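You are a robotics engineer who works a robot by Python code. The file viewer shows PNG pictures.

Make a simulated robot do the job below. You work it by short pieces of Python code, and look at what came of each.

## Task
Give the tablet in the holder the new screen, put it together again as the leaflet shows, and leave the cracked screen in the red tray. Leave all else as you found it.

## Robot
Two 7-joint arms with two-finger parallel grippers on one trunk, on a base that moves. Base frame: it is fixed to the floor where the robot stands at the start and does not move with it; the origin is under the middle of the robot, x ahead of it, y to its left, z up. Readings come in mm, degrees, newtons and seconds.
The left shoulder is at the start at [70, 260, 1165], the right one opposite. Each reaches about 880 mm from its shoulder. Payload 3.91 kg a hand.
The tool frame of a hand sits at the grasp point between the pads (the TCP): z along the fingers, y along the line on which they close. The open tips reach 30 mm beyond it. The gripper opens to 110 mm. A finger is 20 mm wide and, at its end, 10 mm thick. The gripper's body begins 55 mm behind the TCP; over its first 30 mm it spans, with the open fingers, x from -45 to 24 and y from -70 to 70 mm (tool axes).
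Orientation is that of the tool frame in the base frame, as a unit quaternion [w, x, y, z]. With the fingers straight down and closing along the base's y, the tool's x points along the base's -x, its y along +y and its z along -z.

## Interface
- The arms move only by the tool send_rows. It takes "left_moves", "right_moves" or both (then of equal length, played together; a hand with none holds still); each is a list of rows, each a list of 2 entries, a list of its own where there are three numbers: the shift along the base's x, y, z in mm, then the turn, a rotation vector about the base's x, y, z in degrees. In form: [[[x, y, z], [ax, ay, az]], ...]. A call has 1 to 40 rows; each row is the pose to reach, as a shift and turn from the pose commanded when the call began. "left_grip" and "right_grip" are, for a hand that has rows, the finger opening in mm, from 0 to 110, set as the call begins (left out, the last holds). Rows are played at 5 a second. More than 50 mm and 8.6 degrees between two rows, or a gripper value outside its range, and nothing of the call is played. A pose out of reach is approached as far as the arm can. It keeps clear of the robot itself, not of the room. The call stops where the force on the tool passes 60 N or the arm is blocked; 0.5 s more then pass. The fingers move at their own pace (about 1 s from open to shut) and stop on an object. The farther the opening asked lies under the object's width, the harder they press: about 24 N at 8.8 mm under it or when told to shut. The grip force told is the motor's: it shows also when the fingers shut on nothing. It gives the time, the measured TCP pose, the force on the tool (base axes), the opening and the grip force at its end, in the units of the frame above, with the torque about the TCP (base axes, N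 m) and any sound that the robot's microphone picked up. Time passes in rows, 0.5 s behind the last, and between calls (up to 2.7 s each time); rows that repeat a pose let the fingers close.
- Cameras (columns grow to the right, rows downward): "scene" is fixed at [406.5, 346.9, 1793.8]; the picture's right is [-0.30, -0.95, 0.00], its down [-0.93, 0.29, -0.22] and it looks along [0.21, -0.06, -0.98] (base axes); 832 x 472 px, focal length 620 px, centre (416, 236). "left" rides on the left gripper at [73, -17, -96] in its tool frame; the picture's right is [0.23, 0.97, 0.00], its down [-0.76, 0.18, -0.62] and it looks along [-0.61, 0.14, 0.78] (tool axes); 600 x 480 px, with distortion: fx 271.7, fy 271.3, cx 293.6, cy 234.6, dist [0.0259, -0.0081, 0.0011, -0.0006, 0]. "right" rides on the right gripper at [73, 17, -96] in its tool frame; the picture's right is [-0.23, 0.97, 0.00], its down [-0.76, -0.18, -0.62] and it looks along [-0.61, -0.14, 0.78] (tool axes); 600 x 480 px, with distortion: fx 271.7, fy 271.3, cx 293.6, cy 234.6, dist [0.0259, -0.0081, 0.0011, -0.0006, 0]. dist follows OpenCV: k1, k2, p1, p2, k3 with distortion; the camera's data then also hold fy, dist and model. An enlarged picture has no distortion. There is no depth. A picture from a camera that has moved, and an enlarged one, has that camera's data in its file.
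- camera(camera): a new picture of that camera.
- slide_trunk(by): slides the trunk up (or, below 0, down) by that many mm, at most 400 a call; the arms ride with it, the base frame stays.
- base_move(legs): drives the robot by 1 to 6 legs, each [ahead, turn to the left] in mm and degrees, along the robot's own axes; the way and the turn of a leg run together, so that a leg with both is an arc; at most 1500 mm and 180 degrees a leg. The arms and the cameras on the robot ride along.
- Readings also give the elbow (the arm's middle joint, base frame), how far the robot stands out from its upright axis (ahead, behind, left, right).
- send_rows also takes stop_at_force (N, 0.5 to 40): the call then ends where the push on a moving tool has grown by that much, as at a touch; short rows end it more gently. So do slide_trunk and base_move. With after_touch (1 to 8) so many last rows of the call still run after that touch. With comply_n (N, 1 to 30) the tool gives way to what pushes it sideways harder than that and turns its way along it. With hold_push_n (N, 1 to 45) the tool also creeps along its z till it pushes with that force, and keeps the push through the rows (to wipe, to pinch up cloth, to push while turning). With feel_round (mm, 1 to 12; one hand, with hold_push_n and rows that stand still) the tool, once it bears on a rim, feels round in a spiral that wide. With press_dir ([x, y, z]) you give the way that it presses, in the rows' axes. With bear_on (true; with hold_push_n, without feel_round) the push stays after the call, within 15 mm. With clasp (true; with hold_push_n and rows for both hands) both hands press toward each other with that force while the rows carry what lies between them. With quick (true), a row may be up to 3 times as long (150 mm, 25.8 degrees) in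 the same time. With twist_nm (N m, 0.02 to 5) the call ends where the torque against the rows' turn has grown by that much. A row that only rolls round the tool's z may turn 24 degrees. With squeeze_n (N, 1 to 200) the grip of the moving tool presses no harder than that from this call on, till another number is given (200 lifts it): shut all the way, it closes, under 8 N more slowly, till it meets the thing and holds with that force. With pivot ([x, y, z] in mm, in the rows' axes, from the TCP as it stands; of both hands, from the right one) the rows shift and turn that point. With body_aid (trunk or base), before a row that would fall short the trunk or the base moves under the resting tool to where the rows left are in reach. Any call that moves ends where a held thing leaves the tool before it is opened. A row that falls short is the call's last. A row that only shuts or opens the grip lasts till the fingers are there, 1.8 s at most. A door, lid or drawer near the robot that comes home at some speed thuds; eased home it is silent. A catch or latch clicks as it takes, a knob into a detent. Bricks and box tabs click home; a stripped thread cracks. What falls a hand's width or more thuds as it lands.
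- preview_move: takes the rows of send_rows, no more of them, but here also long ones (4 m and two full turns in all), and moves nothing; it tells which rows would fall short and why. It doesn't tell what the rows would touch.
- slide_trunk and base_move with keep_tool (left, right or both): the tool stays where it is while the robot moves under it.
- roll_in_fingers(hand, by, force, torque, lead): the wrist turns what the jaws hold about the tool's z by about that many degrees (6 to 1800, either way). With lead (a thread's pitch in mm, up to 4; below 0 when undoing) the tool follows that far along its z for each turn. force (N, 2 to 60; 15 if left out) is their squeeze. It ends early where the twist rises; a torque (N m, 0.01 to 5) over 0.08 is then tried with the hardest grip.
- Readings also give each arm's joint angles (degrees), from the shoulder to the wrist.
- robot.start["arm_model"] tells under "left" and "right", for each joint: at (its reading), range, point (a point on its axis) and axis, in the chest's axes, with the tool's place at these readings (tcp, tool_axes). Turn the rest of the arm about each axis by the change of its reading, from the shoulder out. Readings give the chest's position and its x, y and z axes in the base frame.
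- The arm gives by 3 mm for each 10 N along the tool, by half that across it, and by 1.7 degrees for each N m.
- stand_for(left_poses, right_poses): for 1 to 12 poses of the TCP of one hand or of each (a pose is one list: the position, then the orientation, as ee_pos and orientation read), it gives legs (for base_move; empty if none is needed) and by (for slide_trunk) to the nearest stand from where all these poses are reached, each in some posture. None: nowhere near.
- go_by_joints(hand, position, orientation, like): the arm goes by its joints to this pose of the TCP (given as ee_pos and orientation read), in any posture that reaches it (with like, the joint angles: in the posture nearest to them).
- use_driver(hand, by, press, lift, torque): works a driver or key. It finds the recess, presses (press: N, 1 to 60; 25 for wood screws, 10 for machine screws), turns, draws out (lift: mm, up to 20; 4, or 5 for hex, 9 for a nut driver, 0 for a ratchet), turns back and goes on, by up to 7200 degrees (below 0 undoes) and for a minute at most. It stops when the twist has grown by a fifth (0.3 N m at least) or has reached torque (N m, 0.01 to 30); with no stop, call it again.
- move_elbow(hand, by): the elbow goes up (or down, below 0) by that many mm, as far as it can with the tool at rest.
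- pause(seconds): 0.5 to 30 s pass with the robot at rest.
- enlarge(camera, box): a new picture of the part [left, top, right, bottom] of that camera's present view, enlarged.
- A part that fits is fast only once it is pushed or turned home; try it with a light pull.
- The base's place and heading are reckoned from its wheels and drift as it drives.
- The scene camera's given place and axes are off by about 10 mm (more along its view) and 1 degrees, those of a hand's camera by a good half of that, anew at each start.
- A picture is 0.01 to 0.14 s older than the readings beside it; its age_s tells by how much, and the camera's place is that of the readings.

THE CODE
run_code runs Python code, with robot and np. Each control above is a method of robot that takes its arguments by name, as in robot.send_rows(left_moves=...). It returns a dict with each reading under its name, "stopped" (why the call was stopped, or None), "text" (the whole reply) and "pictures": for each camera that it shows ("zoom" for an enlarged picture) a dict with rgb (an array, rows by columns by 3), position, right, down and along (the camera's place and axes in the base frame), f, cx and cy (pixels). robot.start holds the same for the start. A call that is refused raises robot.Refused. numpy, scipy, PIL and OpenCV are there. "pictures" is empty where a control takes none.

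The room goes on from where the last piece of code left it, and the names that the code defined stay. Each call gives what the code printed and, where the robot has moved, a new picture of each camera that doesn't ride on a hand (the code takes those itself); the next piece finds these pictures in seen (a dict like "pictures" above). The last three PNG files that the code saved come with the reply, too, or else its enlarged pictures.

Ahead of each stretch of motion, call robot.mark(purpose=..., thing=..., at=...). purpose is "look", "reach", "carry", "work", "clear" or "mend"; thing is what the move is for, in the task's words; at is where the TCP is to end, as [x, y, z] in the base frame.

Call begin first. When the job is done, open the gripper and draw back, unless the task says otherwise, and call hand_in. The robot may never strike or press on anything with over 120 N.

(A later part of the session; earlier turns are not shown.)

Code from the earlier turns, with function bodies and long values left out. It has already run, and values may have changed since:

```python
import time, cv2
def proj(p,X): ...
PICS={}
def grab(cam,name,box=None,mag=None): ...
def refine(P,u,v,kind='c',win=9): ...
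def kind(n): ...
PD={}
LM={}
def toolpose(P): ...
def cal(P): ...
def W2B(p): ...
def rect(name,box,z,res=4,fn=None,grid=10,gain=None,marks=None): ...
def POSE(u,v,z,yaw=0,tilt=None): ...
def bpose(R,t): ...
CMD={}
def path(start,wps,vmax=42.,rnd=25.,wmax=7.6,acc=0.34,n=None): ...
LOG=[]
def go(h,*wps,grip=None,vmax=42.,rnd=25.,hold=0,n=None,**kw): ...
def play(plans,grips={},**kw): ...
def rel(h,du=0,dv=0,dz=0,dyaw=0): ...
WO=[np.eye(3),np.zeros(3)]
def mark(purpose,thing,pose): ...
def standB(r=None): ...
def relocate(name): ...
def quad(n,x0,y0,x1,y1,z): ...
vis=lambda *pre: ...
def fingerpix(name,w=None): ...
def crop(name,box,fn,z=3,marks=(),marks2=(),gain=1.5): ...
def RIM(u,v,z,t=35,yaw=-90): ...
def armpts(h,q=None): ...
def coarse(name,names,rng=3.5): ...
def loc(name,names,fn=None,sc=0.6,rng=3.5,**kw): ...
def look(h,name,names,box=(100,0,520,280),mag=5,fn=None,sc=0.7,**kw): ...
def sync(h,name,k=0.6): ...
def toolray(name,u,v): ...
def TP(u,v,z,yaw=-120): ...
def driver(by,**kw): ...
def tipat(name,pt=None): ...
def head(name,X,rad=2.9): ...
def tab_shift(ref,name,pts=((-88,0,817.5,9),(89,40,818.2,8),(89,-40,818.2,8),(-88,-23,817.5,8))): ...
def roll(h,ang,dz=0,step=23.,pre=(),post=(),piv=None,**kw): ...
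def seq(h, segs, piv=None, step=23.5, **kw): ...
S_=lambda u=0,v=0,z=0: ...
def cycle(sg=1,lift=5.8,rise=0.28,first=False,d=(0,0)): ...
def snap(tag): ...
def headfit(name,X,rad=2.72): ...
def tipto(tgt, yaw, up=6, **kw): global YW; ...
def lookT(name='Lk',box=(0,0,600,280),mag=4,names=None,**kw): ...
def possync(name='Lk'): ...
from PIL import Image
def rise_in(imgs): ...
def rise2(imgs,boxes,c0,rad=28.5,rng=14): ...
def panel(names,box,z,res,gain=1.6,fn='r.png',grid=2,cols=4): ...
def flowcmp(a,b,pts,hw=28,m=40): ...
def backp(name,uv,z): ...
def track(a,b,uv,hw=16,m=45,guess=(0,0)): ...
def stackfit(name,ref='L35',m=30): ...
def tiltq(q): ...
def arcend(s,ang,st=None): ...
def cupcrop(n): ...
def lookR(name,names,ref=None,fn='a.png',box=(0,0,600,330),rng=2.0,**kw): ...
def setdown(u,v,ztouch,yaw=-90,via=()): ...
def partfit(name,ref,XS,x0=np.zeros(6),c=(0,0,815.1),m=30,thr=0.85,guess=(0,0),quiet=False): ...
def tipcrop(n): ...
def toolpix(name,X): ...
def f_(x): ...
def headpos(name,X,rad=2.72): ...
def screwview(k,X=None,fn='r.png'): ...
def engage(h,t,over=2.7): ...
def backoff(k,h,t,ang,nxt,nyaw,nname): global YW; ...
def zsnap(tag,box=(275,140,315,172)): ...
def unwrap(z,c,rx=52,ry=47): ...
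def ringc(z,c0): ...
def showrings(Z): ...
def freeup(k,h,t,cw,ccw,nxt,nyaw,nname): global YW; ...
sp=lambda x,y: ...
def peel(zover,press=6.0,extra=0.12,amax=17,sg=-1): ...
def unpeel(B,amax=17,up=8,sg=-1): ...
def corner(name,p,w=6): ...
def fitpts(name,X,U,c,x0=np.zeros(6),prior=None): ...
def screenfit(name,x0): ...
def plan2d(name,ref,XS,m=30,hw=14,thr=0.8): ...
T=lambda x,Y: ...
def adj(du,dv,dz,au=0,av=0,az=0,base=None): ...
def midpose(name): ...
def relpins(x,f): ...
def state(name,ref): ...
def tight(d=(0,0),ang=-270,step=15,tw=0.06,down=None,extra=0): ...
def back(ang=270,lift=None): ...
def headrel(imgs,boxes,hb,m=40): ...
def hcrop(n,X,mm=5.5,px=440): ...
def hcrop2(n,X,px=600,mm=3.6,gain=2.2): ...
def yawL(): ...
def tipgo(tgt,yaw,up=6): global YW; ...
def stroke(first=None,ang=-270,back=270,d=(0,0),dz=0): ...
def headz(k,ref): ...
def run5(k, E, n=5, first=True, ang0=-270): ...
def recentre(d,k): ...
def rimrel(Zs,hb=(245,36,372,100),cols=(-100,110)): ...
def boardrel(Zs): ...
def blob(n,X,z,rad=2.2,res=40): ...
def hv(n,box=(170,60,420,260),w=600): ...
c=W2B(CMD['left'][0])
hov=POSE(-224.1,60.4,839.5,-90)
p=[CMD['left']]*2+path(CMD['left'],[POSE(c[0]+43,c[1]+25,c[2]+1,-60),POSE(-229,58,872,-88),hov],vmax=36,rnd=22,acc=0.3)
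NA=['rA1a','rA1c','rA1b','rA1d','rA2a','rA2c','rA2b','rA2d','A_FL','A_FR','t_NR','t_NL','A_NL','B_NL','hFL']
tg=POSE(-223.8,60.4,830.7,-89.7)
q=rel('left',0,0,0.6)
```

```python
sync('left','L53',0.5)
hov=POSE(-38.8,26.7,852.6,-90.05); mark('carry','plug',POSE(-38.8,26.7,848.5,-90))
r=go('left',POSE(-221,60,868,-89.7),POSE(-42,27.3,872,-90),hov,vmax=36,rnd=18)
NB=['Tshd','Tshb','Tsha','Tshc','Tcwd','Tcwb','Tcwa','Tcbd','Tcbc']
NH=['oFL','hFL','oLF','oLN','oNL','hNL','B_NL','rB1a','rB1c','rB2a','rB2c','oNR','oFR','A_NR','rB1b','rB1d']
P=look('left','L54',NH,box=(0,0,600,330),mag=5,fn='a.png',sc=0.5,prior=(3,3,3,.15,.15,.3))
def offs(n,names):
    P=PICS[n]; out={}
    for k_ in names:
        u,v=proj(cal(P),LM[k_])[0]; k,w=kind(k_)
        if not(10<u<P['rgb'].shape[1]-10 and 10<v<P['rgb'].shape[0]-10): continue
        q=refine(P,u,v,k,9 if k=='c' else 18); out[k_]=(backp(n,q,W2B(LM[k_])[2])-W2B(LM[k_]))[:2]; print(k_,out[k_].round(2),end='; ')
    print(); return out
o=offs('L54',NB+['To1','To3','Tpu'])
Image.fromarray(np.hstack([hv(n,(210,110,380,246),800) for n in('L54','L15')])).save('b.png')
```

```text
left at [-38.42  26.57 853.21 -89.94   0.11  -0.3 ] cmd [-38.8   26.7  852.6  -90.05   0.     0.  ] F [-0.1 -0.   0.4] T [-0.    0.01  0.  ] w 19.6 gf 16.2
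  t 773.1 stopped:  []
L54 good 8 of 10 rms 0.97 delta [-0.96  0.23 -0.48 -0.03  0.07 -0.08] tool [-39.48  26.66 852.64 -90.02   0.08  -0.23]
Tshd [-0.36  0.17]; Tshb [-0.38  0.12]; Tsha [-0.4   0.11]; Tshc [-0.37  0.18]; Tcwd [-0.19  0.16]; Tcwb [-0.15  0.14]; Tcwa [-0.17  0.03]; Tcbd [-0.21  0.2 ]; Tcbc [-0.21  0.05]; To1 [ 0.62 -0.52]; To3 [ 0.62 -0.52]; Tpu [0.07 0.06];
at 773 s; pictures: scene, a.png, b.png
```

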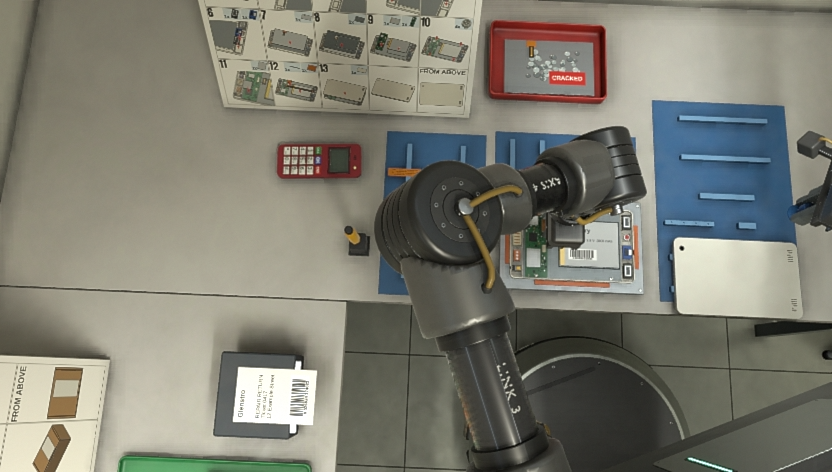

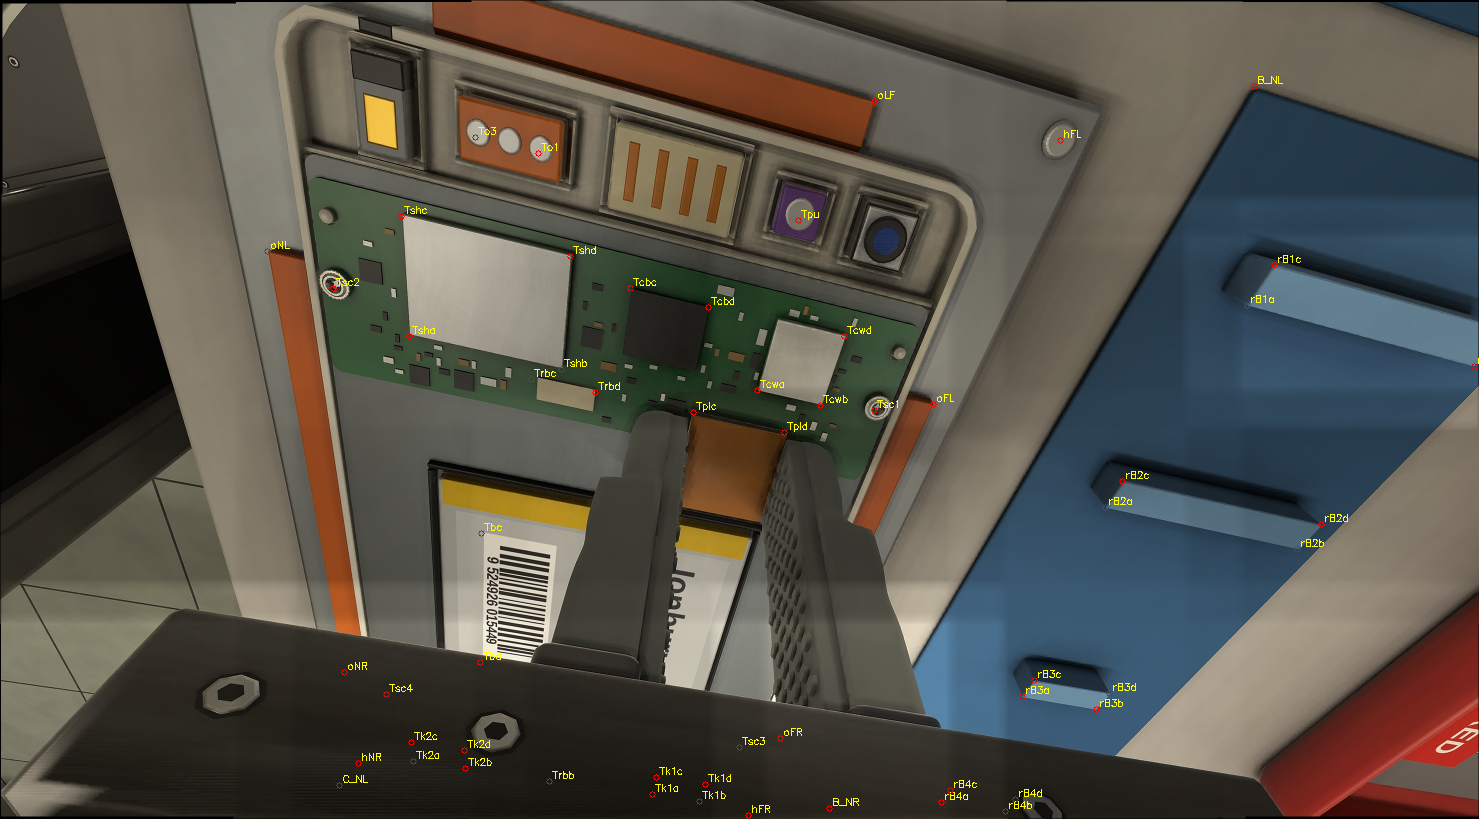

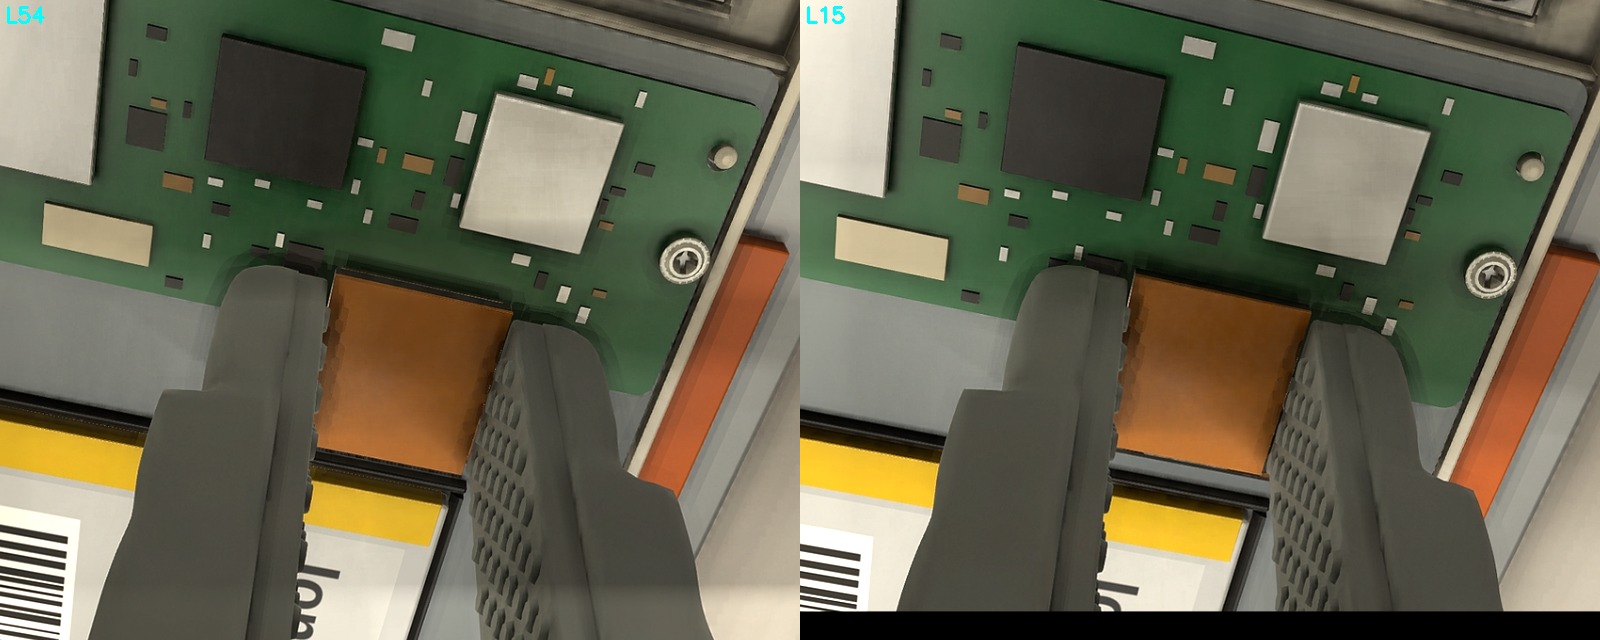

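```python
o15=offs('L15',['Tcwd','Tcwb','Tcwa','Tcbd','Tcbc','Tshb','Tshd']); m15=np.mean([o15[k] for k in('Tcwb','Tcwa','Tcbd')],0); m54=np.mean([o[k] for k in('Tcwb','Tcwa','Tcbd')],0)
b15=bpose(*toolpose(PICS['L15'])); SEAT=b15[:3]+np.r_[m54-m15,0]+[-0.15,0,0]; print(b15,m15,m54,SEAT)
sync('left','L54',0.6)
tg=POSE(SEAT[0],SEAT[1],SEAT[2]+1.3,-90.1)
r=go('left',tg,vmax=3,n=2)
P=look('left','L55',NH,box=(0,0,600,330),mag=5,prior=(3,3,3,.15,.15,.3)); o=offs('L55',['Tcwb','Tcwa','Tcbd'])
Image.fromarray(np.hstack([hv(n,(210,110,380,246),800) for n in('L55','L15')])).save('b.png')
```

```text
Tcwd [-0.18 -0.01]; Tcwb [-0.18  0.03]; Tcwa [-0.1  -0.05]; Tcbd [-0.12 -0.01]; Tcbc [ 0.02 -0.03]; Tshb [-0.12  0.  ]; Tshd [-0.07 -0.04]; 
[-38.8   26.5  848.54 -90.13   0.06  -0.08] [-0.13 -0.01] [-0.18  0.12] [-39.    26.63 848.54]
left at [-39.29  27.2  849.37 -90.12   0.07  -0.2 ] cmd [-39.    26.63 849.84 -90.1    0.    -0.  ] F [-0.7  0.8  0.6] T [0.02 0.03 0.02] w 19.6 gf 16.2
  t 773.9 stopped:  []
L55 good 7 of 11 rms 0.81 delta [ 0.29 -0.34  1.33 -0.    0.02  0.03] tool [-39.03  26.89 850.68 -90.09   0.07  -0.18]
Tcwb [-0.15  0.16]; Tcwa [-0.16  0.06]; Tcbd [-0.21  0.22];
at 774 s; pictures: scene, b.png
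```

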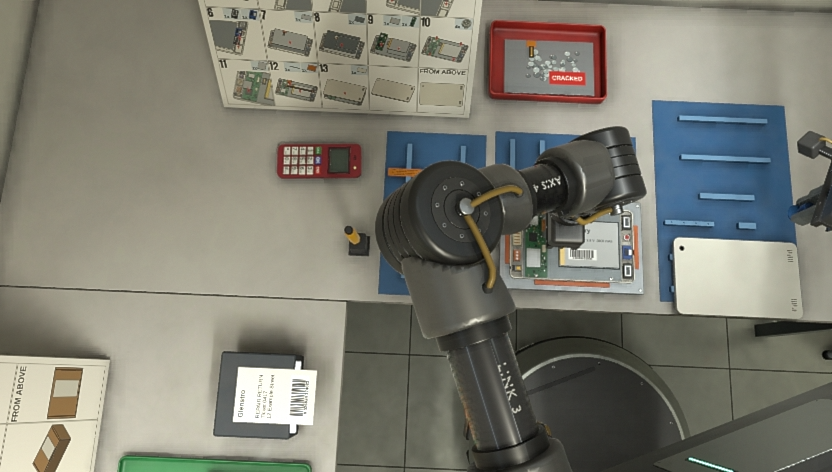

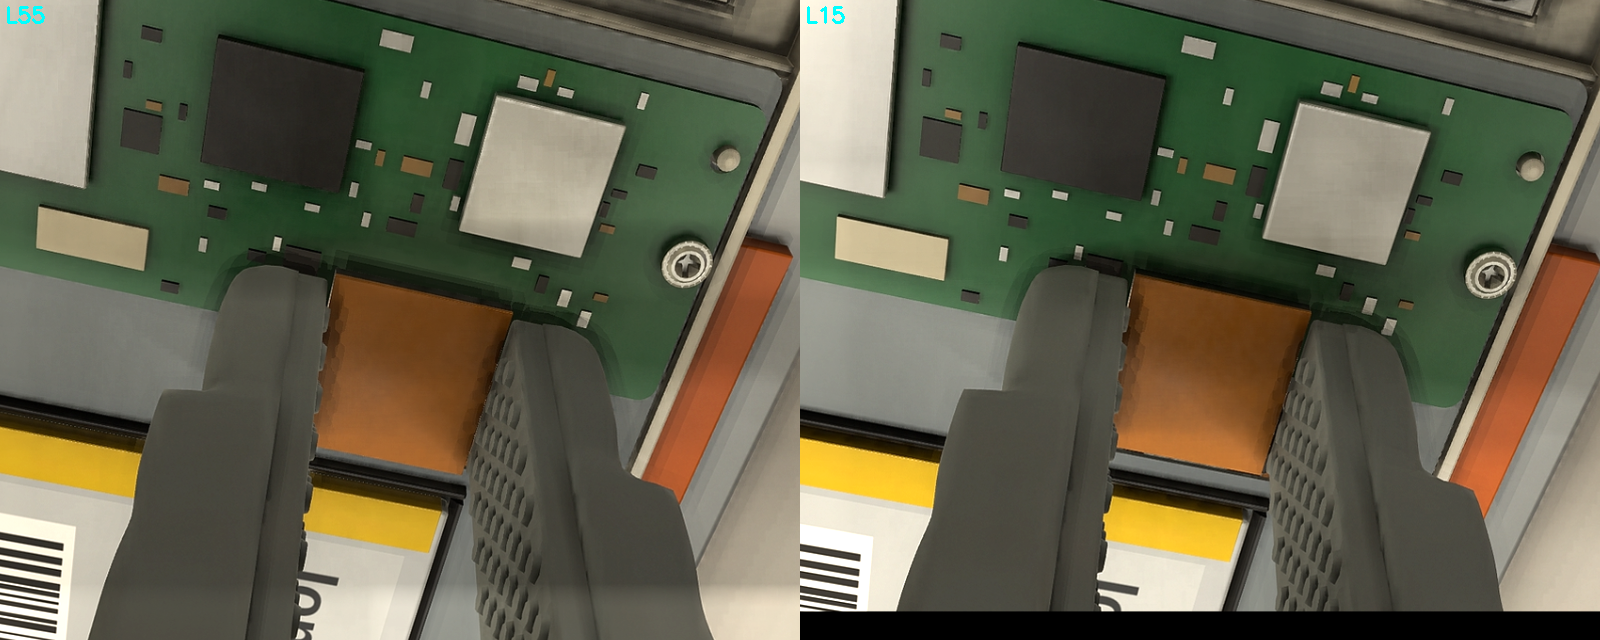

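```python
sync('left','L55',0.0)
mark('work','plug',POSE(*SEAT,-90))
r=play({'left':[rel('left',0.03,-0.2,-d) for d in(1.0,2.2,3.4,4.6,5.6,5.6)]},{})
P=look('left','L56',NH,box=(0,0,600,330),mag=5,prior=(3,3,3,.15,.15,.3)); o=offs('L56',['Tcwb','Tcwa','Tcbd'])
Image.fromarray(np.hstack([hv(n,(210,110,380,246),800) for n in('L56','L15')])).save('b.png')
```

```text
left at [-38.63  25.78 847.39 -90.09   0.14  -0.2 ] cmd [-39.    26.69 845.08 -90.1    0.    -0.  ] F [-0.9 -0.2  7.9] T [-0.02 -0.04  0.01] w 19.6 gf 16.3
  t 775.2 stopped:  ['heard: snap']
L56 good 8 of 11 rms 1.16 delta [0.53 1.09 0.48 0.06 0.05 0.02] tool [-38.2   26.99 847.83 -90.07   0.2   -0.15]
Tcwb [-0.18  0.14]; Tcwa [-0.18  0.05]; Tcbd [-0.26  0.19];
at 775 s; pictures: scene, b.png
```

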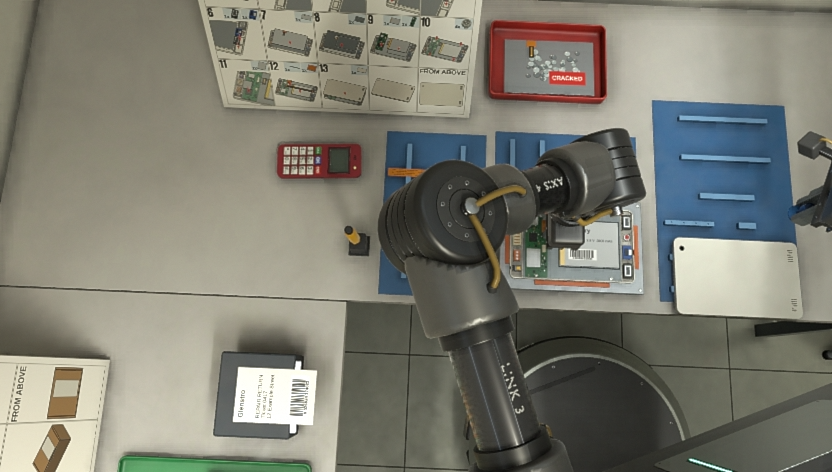

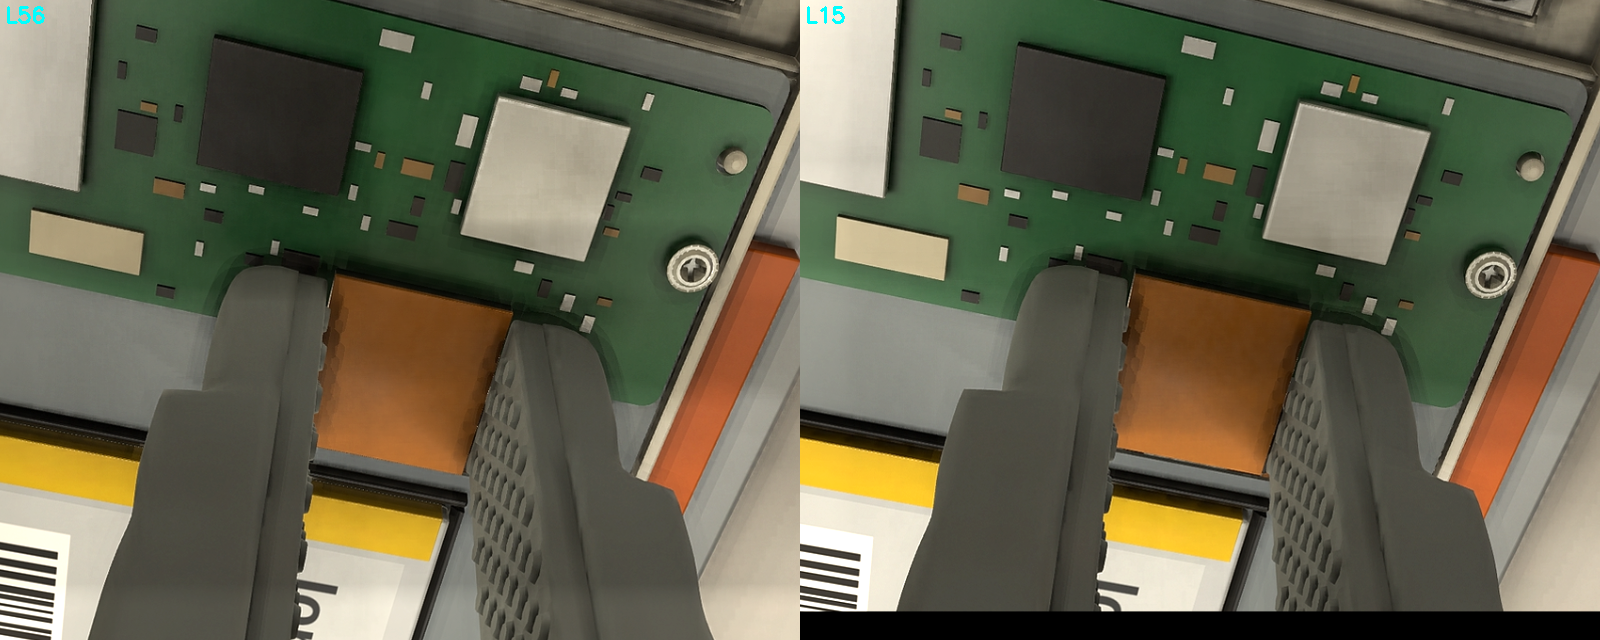

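```python
mark('clear','plug',rel('left',0,0,10))
r=play({'left':[rel('left',0,0,2.7)]},{})
r=play({'left':[CMD['left']]*2+[rel('left',0,0,2.5),rel('left',0,0,7)]},{'left':24.5})
P=look('left','L57',NH,box=(0,0,600,330),mag=5,prior=(3,3,3,.15,.15,.3)); o=offs('L57',['Tcwb','Tcwa','Tcbd','Tplc','Tpld']); o=offs('L14',['Tcwb','Tcwa','Tcbd','Tplc','Tpld'])
panel(['L57','L14'],(-60,8,-18,46),819.6,20,gain=1.5,fn='b.png',grid=5,cols=2)
```

```text
left at [-38.6   25.84 847.45 -90.11   0.08  -0.25] cmd [-39.    26.69 847.78 -90.1    0.    -0.  ] F [-0.6 -0.5  0. ] T [ 0.05 -0.   -0.03] w 19.6 gf 16.3
  t 775.6 stopped:  ['heard: pop']
left at [-37.93  26.77 853.49 -90.18  -0.05   0.24] cmd [-39.    26.69 854.78 -90.1    0.    -0.  ] F [ 0.4 -0.9  0.5] T [0.   0.   0.01] w 24.6 gf 0.1
  t 777.4 stopped:  []
L57 good 7 of 9 rms 0.74 delta [-0.12 -0.19  0.8   0.03  0.    0.07] tool [-38.07  26.73 854.3  -90.11  -0.02   0.24]
Tcwb [-0.18  0.15]; Tcwa [-0.17  0.08]; Tcbd [-0.22  0.15]; Tplc [-0.45 -0.04]; Tpld [-0.36 -0.02]; 
Tcwb [-0.11  0.04]; Tcwa [-0.06  0.  ]; Tcbd [-0.11 -0.07]; Tplc [-0.29  0.02]; Tpld [-0.35  0.01];
at 777 s; pictures: scene, b.png
```

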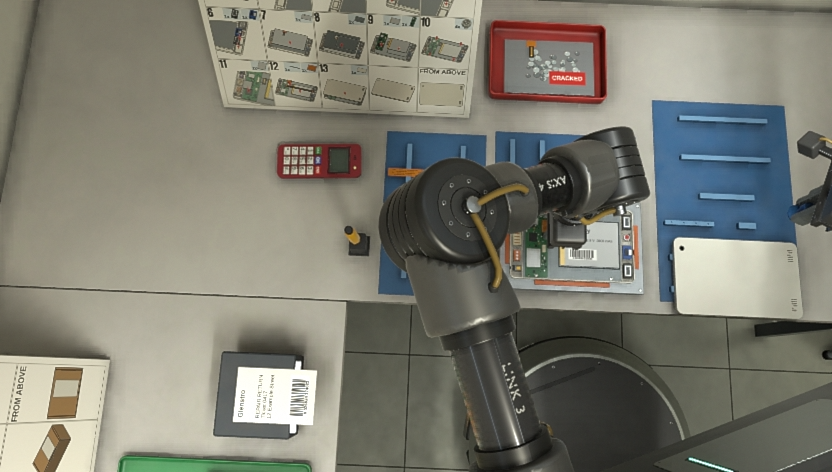

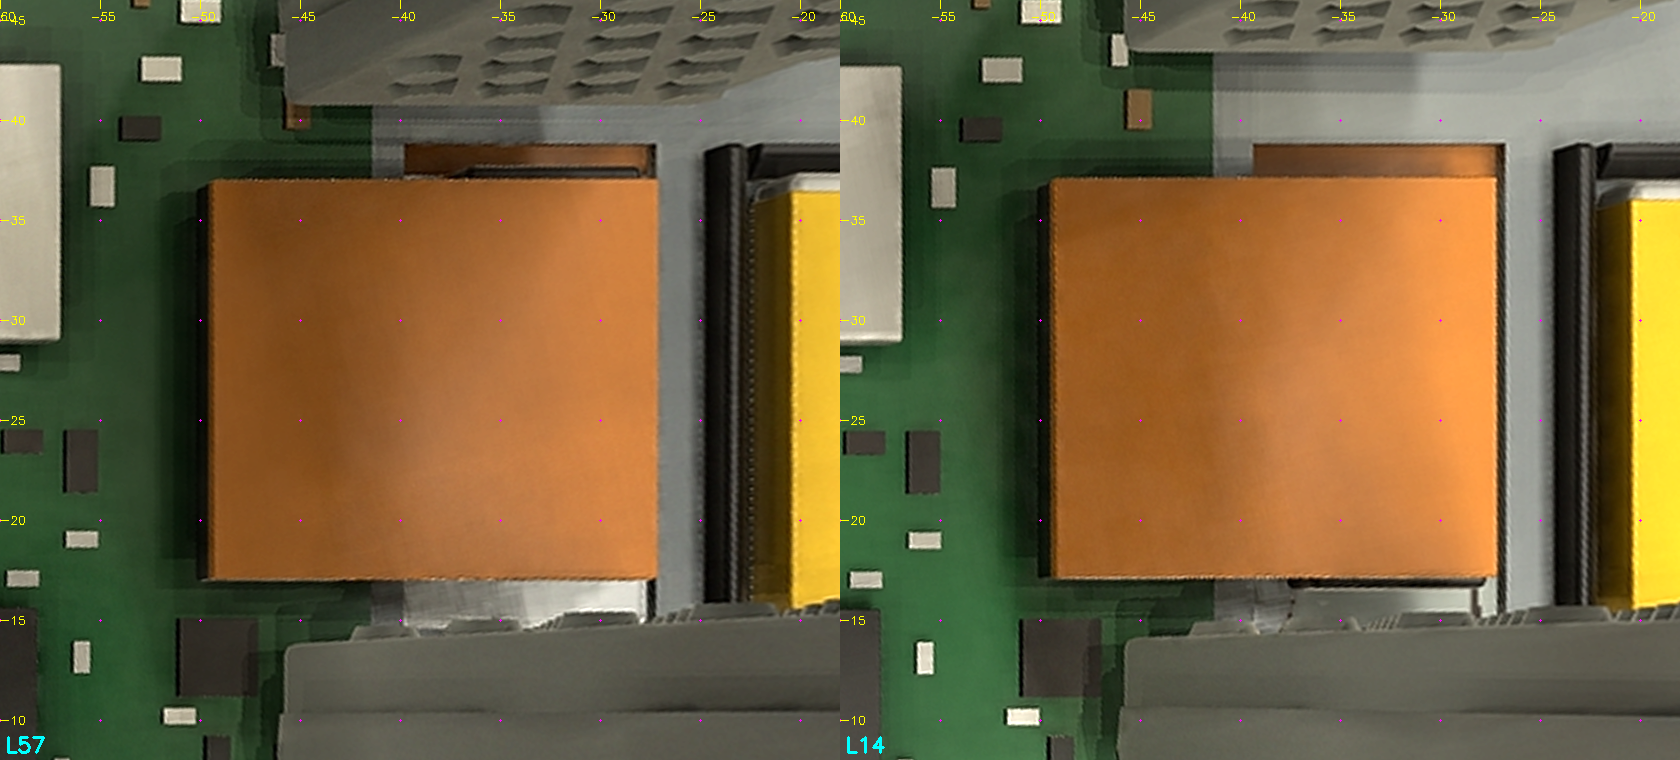

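```python
sync('left','L57',0.5)
mark('mend','plug',POSE(-38.4,27.0,850.7,-90.1))
q=POSE(-38.5,27.0,853.8,-90.1)
r=play({'left':[q]*2+[POSE(-38.5,27.0,z,-90.1) for z in(852.4,851,849.6,848.2,847,847)]},{'left':3})
P=look('left','L58',NH,box=(0,0,600,330),mag=5,prior=(3,3,3,.15,.15,.3))
Image.fromarray(hv('L58',(210,110,380,246),900)).save('b.png')
```

```text
left at [-39.2   28.23 849.05 -90.02   0.12   0.07] cmd [-38.5  27.  847.  -90.1   0.    0. ] F [-0.5 -0.6  8.6] T [-0.06 -0.01  0.01] w 3.4 gf 0.1
  t 779.1 stopped:  ['heard: snap']
L58 good 8 of 11 rms 1.13 delta [ 0.38 -0.93  1.   -0.05  0.04 -0.05] tool [-38.87  27.17 849.98 -90.06   0.08   0.11]
at 779 s; pictures: scene, b.png
```

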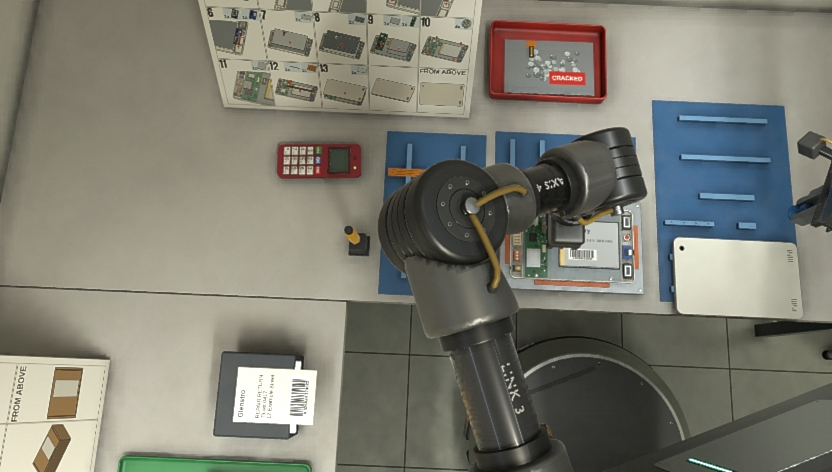

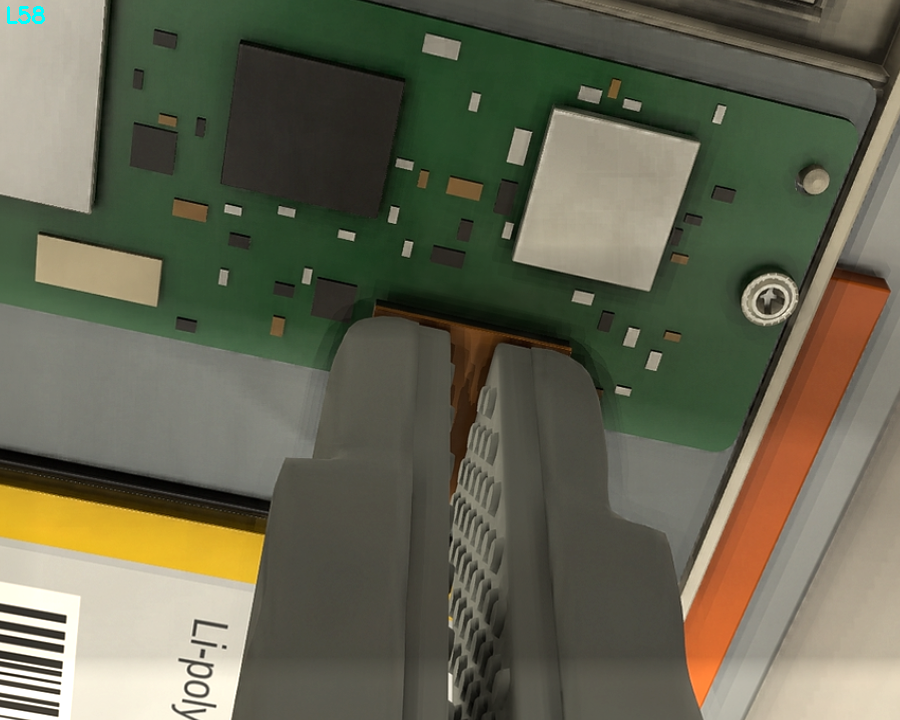

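```python
sync('left','L58',0.3); CMD['left']=rel('left',0,0,-3.0)
mark('clear','plug',rel('left',0,0,12))
r=play({'left':[rel('left',0,0,d) for d in(2.5,6,12)]},{})
P=look('left','L59',NH,box=(0,0,600,330),mag=4,prior=(3,3,3,.15,.15,.3))
panel(['L59','L14'],(-60,8,-18,46),819.6,16,gain=1.5,fn='b.png',grid=5,cols=2)
if not r.get('heard'):
    sync('left','L59',0.5)
    hov=POSE(-288.8,110.3,845.5,-90); mark('reach','ribbon',hov)
    r=go('left',POSE(-46,29.5,873,-90),POSE(-284,108.7,868,-90),hov,grip=22,vmax=40,rnd=18)
    P=look('left','L60',['rA1a','rA1c','rA1b','rA1d','rA2a','rA2c','rA2b','rA2d','A_FL','A_FR','t_NR','t_NL','A_NL','A_NR'],box=(0,0,600,400),mag=4,fn='a.png',sc=0.6,prior=(3,3,3,.15,.15,.3))
    rect('L60',(-310,95,-155,125),811,10,'r.png',grid=5,gain=1.3)
```

```text
left at [-38.55  26.28 859.45 -90.19   0.04   0.05] cmd [-38.87  27.17 858.98 -90.09   0.02   0.03] F [-0.3 -0.7 -0.5] T [-0.01  0.03  0.  ] w 3.4 gf 0.1
  t 780.1 stopped:  ['heard: pop']
L59 good 9 of 11 rms 0.79 delta [-0.05 -0.15 -0.08 -0.01  0.14  0.04] tool [-38.85  26.16 859.19 -90.15   0.03   0.19]
at 780 s; pictures: scene, b.png
```

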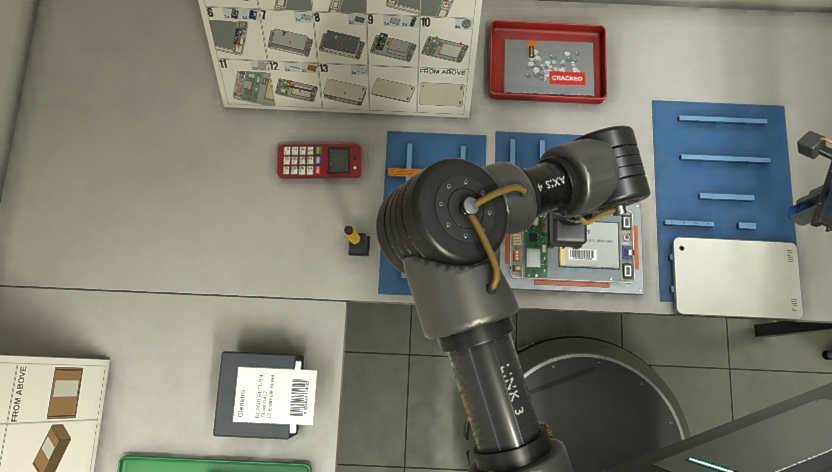

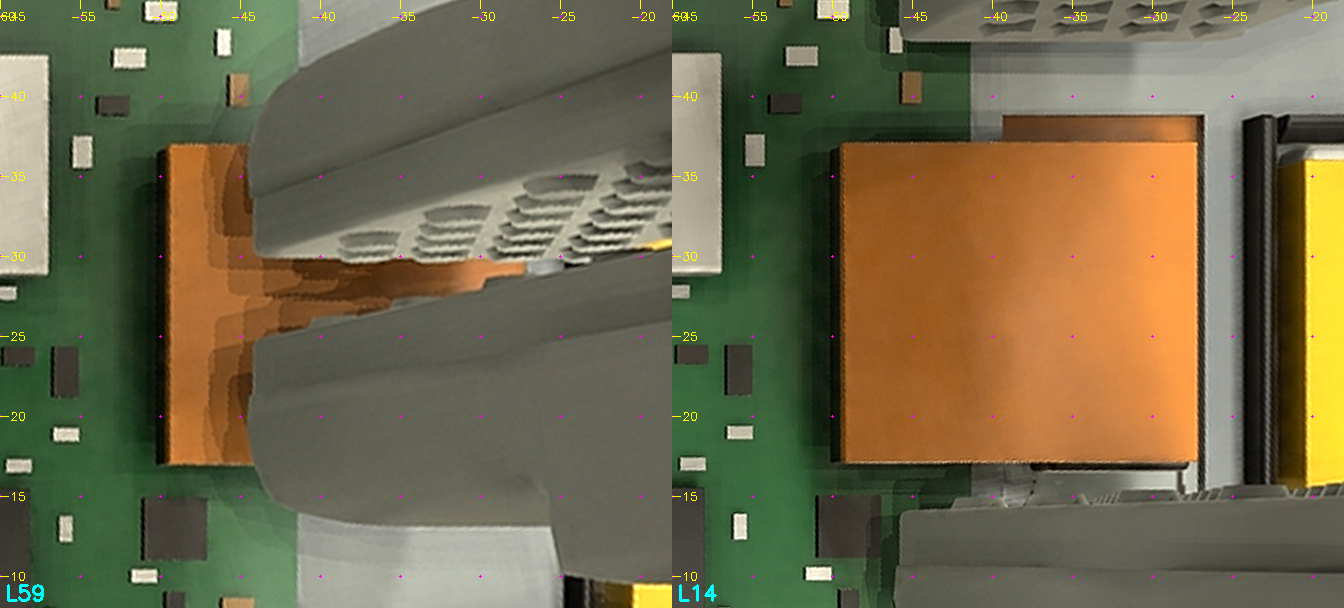

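```python
for i,(a,kw,r) in enumerate(LOG):
    if r.get('heard'):
        h='left' if (isinstance(a,list) or 'left_moves' in a) else 'right'
        print(i,r['clock'],h,r['heard'],'F',r[h+'_ft_force'],np.round(W2B(WO[0]@np.array(r[h+'_ee_pos'])+WO[1])),kw)
print(LOG[-1][2]['text'])
grab('scene','S11',box=[490,180,660,310],mag=6)
P=grab('left','L61',box=[240,130,350,215],mag=6); P['w']=3.4; PD['L61']=PD['L59'].copy()
Image.fromarray(np.clip(P['rgb']*1.8,0,255).astype(np.uint8)).resize((1320,1020),Image.BICUBIC).save('a.png')
```

```text
23 42.4 right pop F [1.0, -1.3, -0.9] [ -2.   1. 865.] {}
39 72.7 left pop F [-0.3, 0.0, -0.4] [-35.  -9. 851.] {}
46 83.8 left pop F [0.4, -0.6, 0.7] [-39.  28. 849.] {'squeeze_n': 18}
238 775.2 left snap F [0.1, 0.9, 7.9] [-36.  27. 849.] {}
239 775.6 left pop F [-0.3, 0.7, 0.0] [-37.  27. 849.] {}
241 779.1 left snap F [-0.4, 0.7, 8.6] [-38.  29. 851.] {}
242 780.1 left pop F [-0.6, 0.5, -0.5] [-39.  27. 860.] {}
clock: 780.1
left_ee_pos: [569.3, 71.6, 860.2]
left_orientation: [-0.001, 0.816, 0.577, 0.0]
left_ft_force: [-0.6, 0.5, -0.5]
left_ft_torque: [0.03, 0.0, 0.0]
left_grip_width: 3.4
left_gripper_force: 0.1
left_joint angles: [99.6, 3.9, -114.6, 102.1, -64.7, 4.5, 75.0]
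left_elbow: [540.4, 284.2, 1225.1]
right_ee_pos: [466.1, -272.3, 935.5]
right_orientation: [-0.003, 0.914, 0.405, -0.007]
right_ft_force: [0.0, 0.5, -0.9]
right_ft_torque: [0.0, 0.01, -0.02]
right_grip_width: 16.6
right_gripper_force: 23.5
right_joint angles: [130.6, 35.1, -146.6, 143.6, -46.9, -0.9, -43.9]
right_elbow: [456.2, -443.5, 1362.7]
left joints allow a turn about the tool's z of: [260.0, -100.0]
trunk travel left (down, up): [-682.0, 258.0]
robot x, y, heading: [108.0, 3.7, 2.6]
stands out: [526.0, 284.0, 331.0, 544.0]
chest position: [106.5, 5.5, 1173.9]
chest axes: [[0.9989, 0.0459, 0.0], [-0.0459, 0.9989, 0.0001], [0.0, -0.0001, 1.0]]
heard: pop
at 780 s; pictures: a.png
```

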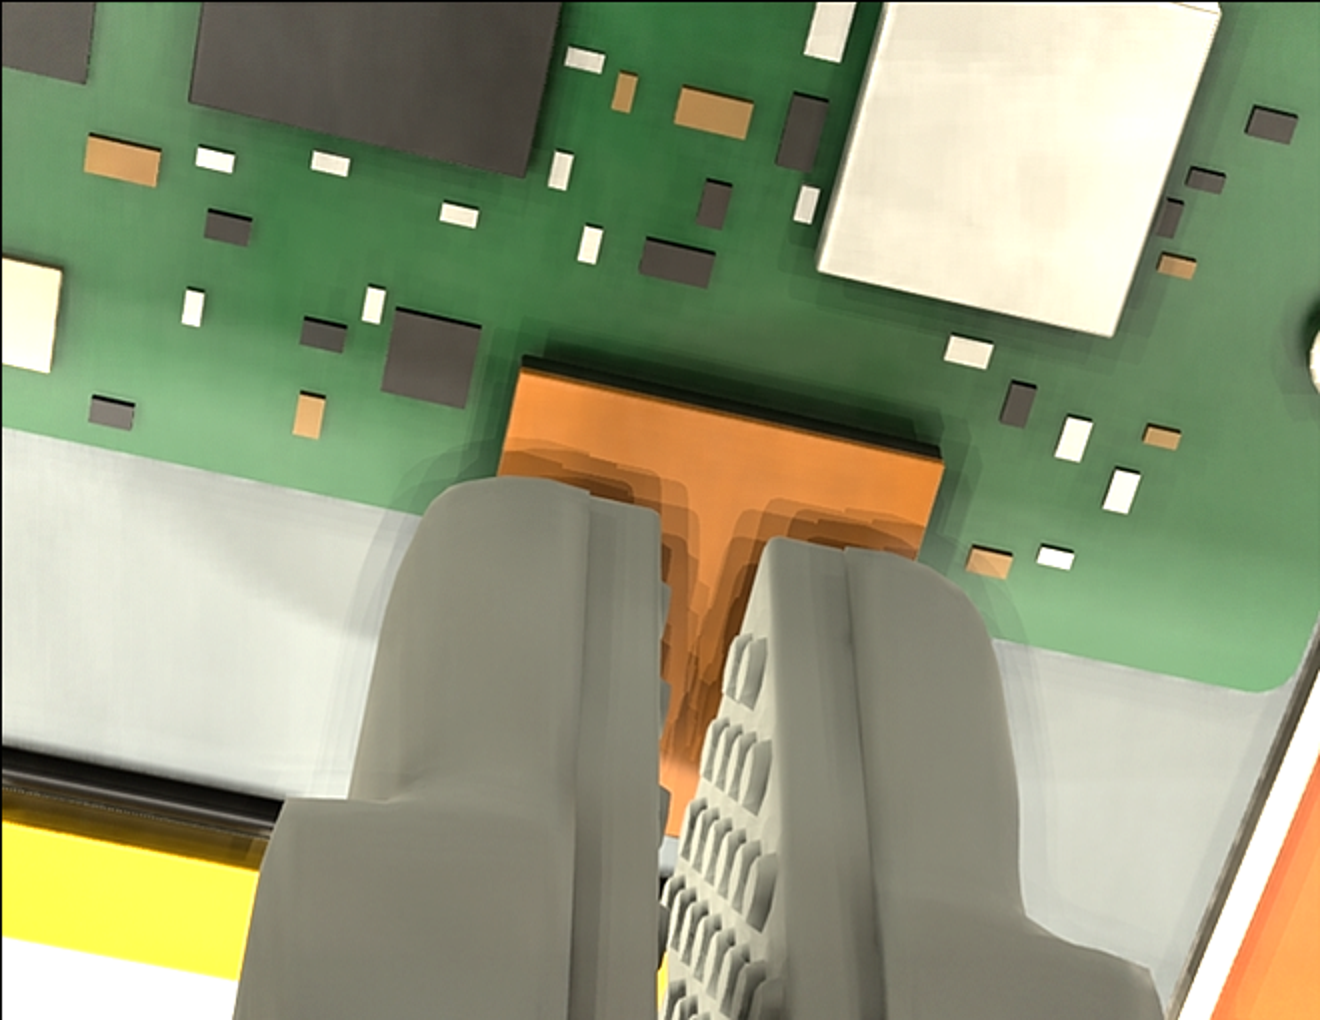

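```python
for n in ['L14','L15','L56','L57','L58','L59']:
    print(n,bpose(*toolpose(PICS[n])).round(2)); o=offs(n,['Tcwb','Tcwa','Tcbd','Tplc','Tpld'])
print(bpose(*toolpose(PICS['Lk'])))
panel(['L21','Lk','L22','R53','S8','S10'],(-52,10,-20,44),817.6,18,gain=1.5,fn='b.png',grid=2,cols=3)
```

```text
L14 [-37.04  28.64 851.77 -90.15  -0.2   -0.11]
Tcwb [-0.11  0.04]; Tcwa [-0.06  0.  ]; Tcbd [-0.11 -0.07]; Tplc [-0.29  0.02]; Tpld [-0.35  0.01]; 
L15 [-38.8   26.5  848.54 -90.13   0.06  -0.08]
Tcwb [-0.18  0.03]; Tcwa [-0.1  -0.05]; Tcbd [-0.12 -0.01]; Tplc [-0.56 -0.69]; Tpld [-0.5  -0.36]; 
L56 [-38.2   26.99 847.83 -90.07   0.2   -0.15]
Tcwb [-0.18  0.14]; Tcwa [-0.18  0.05]; Tcbd [-0.26  0.19]; Tplc [-0.38 -0.09]; Tpld [-0.21  0.14]; 
L57 [-38.07  26.73 854.3  -90.11  -0.02   0.24]
Tcwb [-0.18  0.15]; Tcwa [-0.17  0.08]; Tcbd [-0.22  0.15]; Tplc [-0.45 -0.04]; Tpld [-0.36 -0.02]; 
L58 [-38.87  27.17 849.98 -90.06   0.08   0.11]
Tcwb [-0.19 -0.02]; Tcwa [-0.19 -0.07]; Tcbd [-0.2   0.05]; Tplc [0.03 0.26]; Tpld [-0.08 -0.42]; 
L59 [-38.85  26.16 859.19 -90.15   0.03   0.19]
Tcwb [-0.2  -0.05]; Tcwa [-0.39 -0.25]; Tcbd [-0.25 -0.03]; Tplc [-0.41 -0.08]; Tpld [-0.35 -0.03]; 
[-56.84  56.25 913.36 122.77   0.04  -0.14]
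at 780 s; pictures: b.png
```

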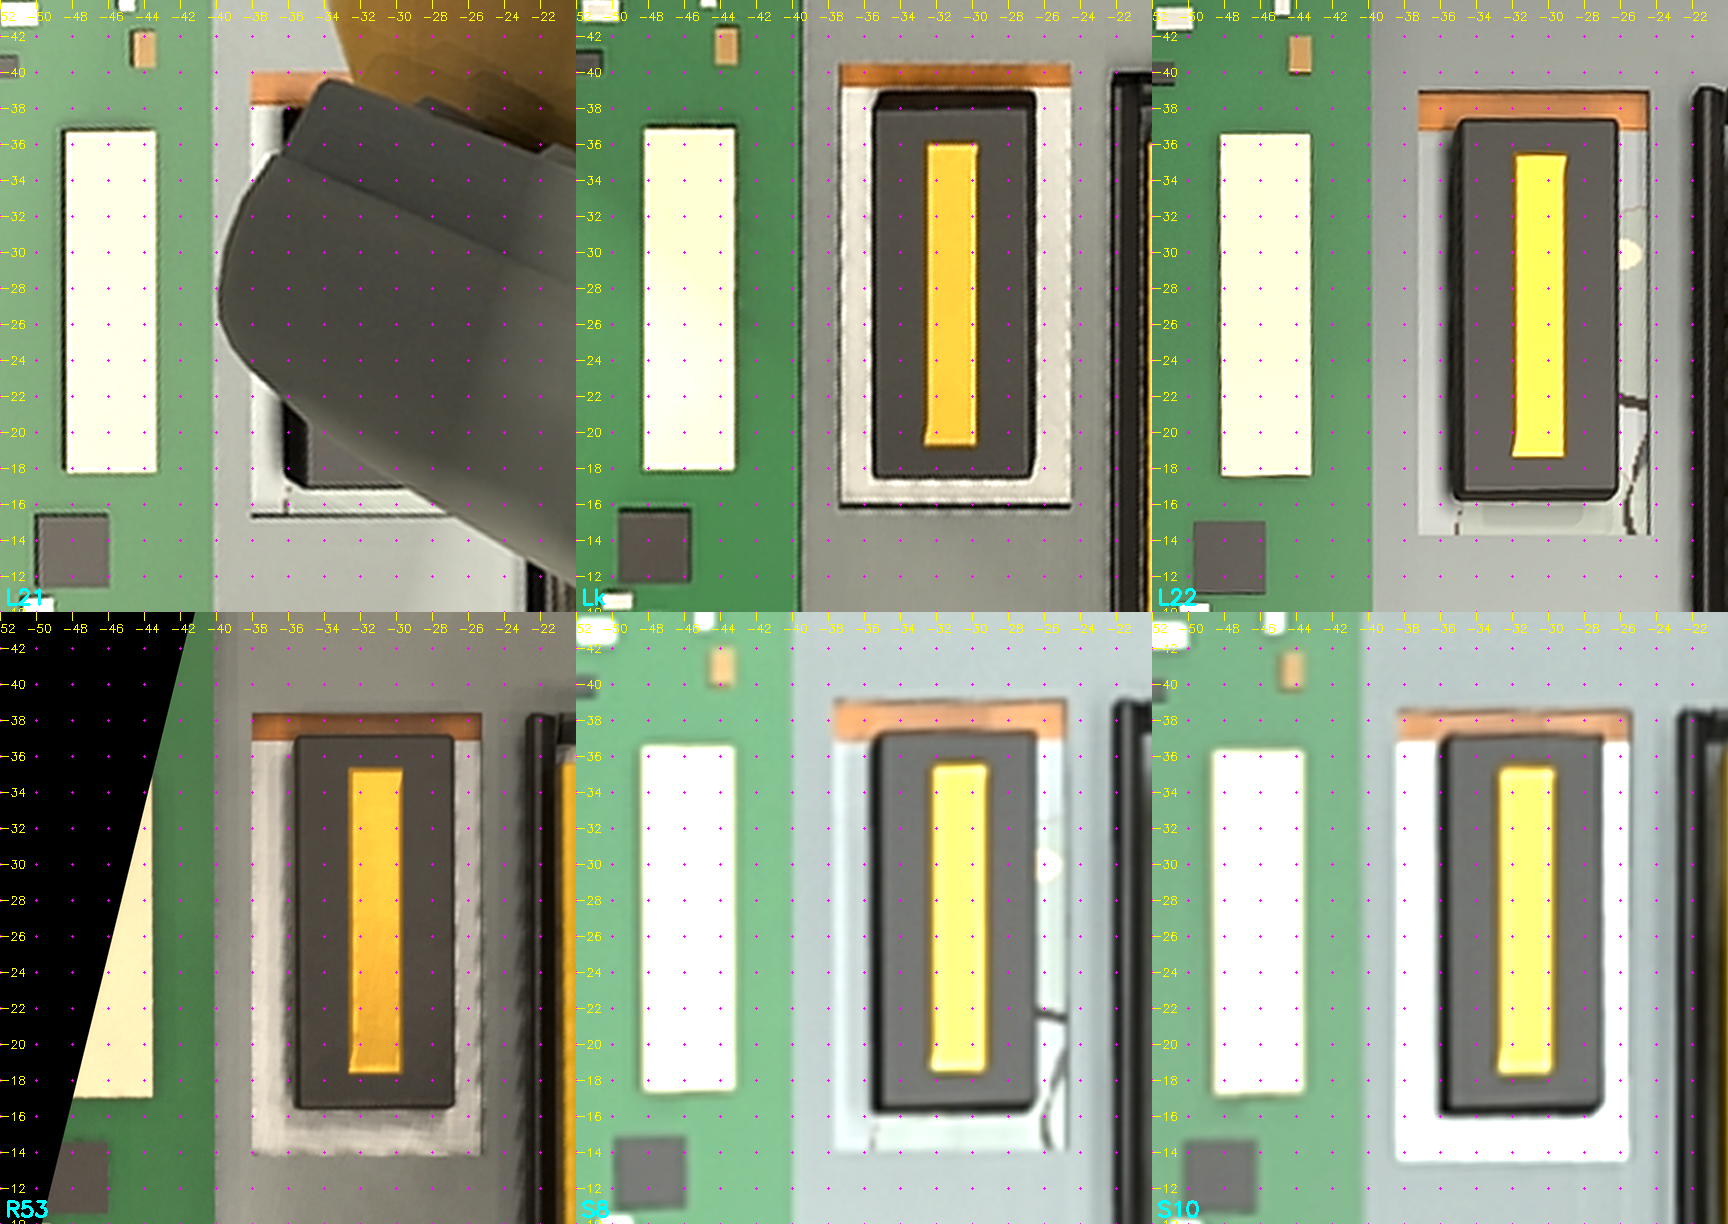

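```python
def rectedges(n,box,z,chan,res=30):
    # sub-pixel edges of a bright upright rectangle
    im=rect(n,box,z,res).astype(np.float32); g=chan(im); H,W=g.shape
    def edge(p,sg):
        d=cv2.GaussianBlur((sg*np.diff(p)).reshape(-1,1),(0,0),2.0).ravel(); i=d.argmax(); i=min(max(i,1),len(d)-2); return i+0.5+0.5*(d[i-1]-d[i+1])/(d[i-1]-2*d[i]+d[i+1])
    px=g[int(H*.3):int(H*.7)].mean(0); l=edge(px[:W//2],1); r_=W//2+edge(px[W//2:],-1)
    py=g[:,int(l+8):int(r_-8)].mean(1); t=edge(py[:H//4],1); b=H*3//4+edge(py[H*3//4:],-1)
    return np.array([box[0]+l/res,box[0]+r_/res,box[3]-b/res,box[3]-t/res]),im
for nm,L in {'old':['L22','L23','L27','L28','L30','Lk2','L19','L20'],'new':['L47','L48','Lk']}.items():
    A=[];b=[];ims=[]
    for n in L:
        if n in('L19','L20'): continue
        s,im1=rectedges(n,(-50,15.9,-41.2,38.8),817.6,lambda im:im[...,0]); k,im2=rectedges(n,(-34,17.2,-27.6,37.2),817.6,lambda im:im[...,0]-im[...,2])
        C=W2B(cal(PICS[n])['position']); ck=np.array([k[:2].mean(),k[2:].mean()]); cs=np.array([s[:2].mean(),s[2:].mean()]); w=(ck-C[:2])/(C[2]-817.6)
        print(n,'socket',(s[1]-s[0]).round(2),(s[3]-s[2]).round(2),'strip',(k[1]-k[0]).round(2),(k[3]-k[2]).round(2),'d',(ck-cs).round(2),'w',w.round(2))
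        if abs(s[1]-s[0]-5)<0.4 and abs(s[3]-s[2]-19)<0.4 and abs(k[1]-k[0]-2.9)<0.4 and abs(k[3]-k[2]-16.9)<0.4: A+=[[1,0,w[0]],[0,1,w[1]]]; b+=list(ck-cs)
    x=np.linalg.lstsq(np.array(A),np.array(b),rcond=None)[0]; print(nm,x.round(3),(np.array(A)@x-b).round(2))
panel(['L47','L48','Lk','L22','L23','L27'],(-52,10,-20,44),817.6,18,gain=1.5,fn='b.png',grid=2,cols=3)
```

```text
L22 socket 4.95 18.92 strip 2.74 16.81 d [15.23 -0.08] w [0.16 0.24]
L23 socket 4.92 18.86 strip 2.83 16.79 d [15.12  0.03] w [-0.24 -0.12]
L27 socket 4.95 18.95 strip 2.86 16.82 d [15.17 -0.12] w [-0.25 -0.13]
L28 socket 4.95 18.93 strip 2.75 16.83 d [15.22 -0.07] w [0.15 0.25]
L30 socket 4.95 18.91 strip 2.77 16.8 d [15.21 -0.08] w [0.15 0.24]
Lk2 socket 4.95 18.93 strip 2.73 16.79 d [15.1  -0.05] w [0.14 0.23]
old [15.17 -0.07  0.03] [-0.05  0.02  0.05 -0.1  -0.01  0.05 -0.04  0.01 -0.03  0.02  0.07 -0.01]
L47 socket 4.94 18.91 strip 2.81 16.86 d [14.83  0.38] w [0.34 0.19]
L48 socket 4.94 18.52 strip 2.65 16.71 d [14.6   0.06] w [ 0.05 -0.52]
Lk socket 4.96 18.91 strip 2.74 16.78 d [14.58  0.25] w [-0.13 -0.42]
new [14.67  0.36  0.33] [-0.04  0.03  0.04 -0.03]
at 780 s; pictures: b.png
```

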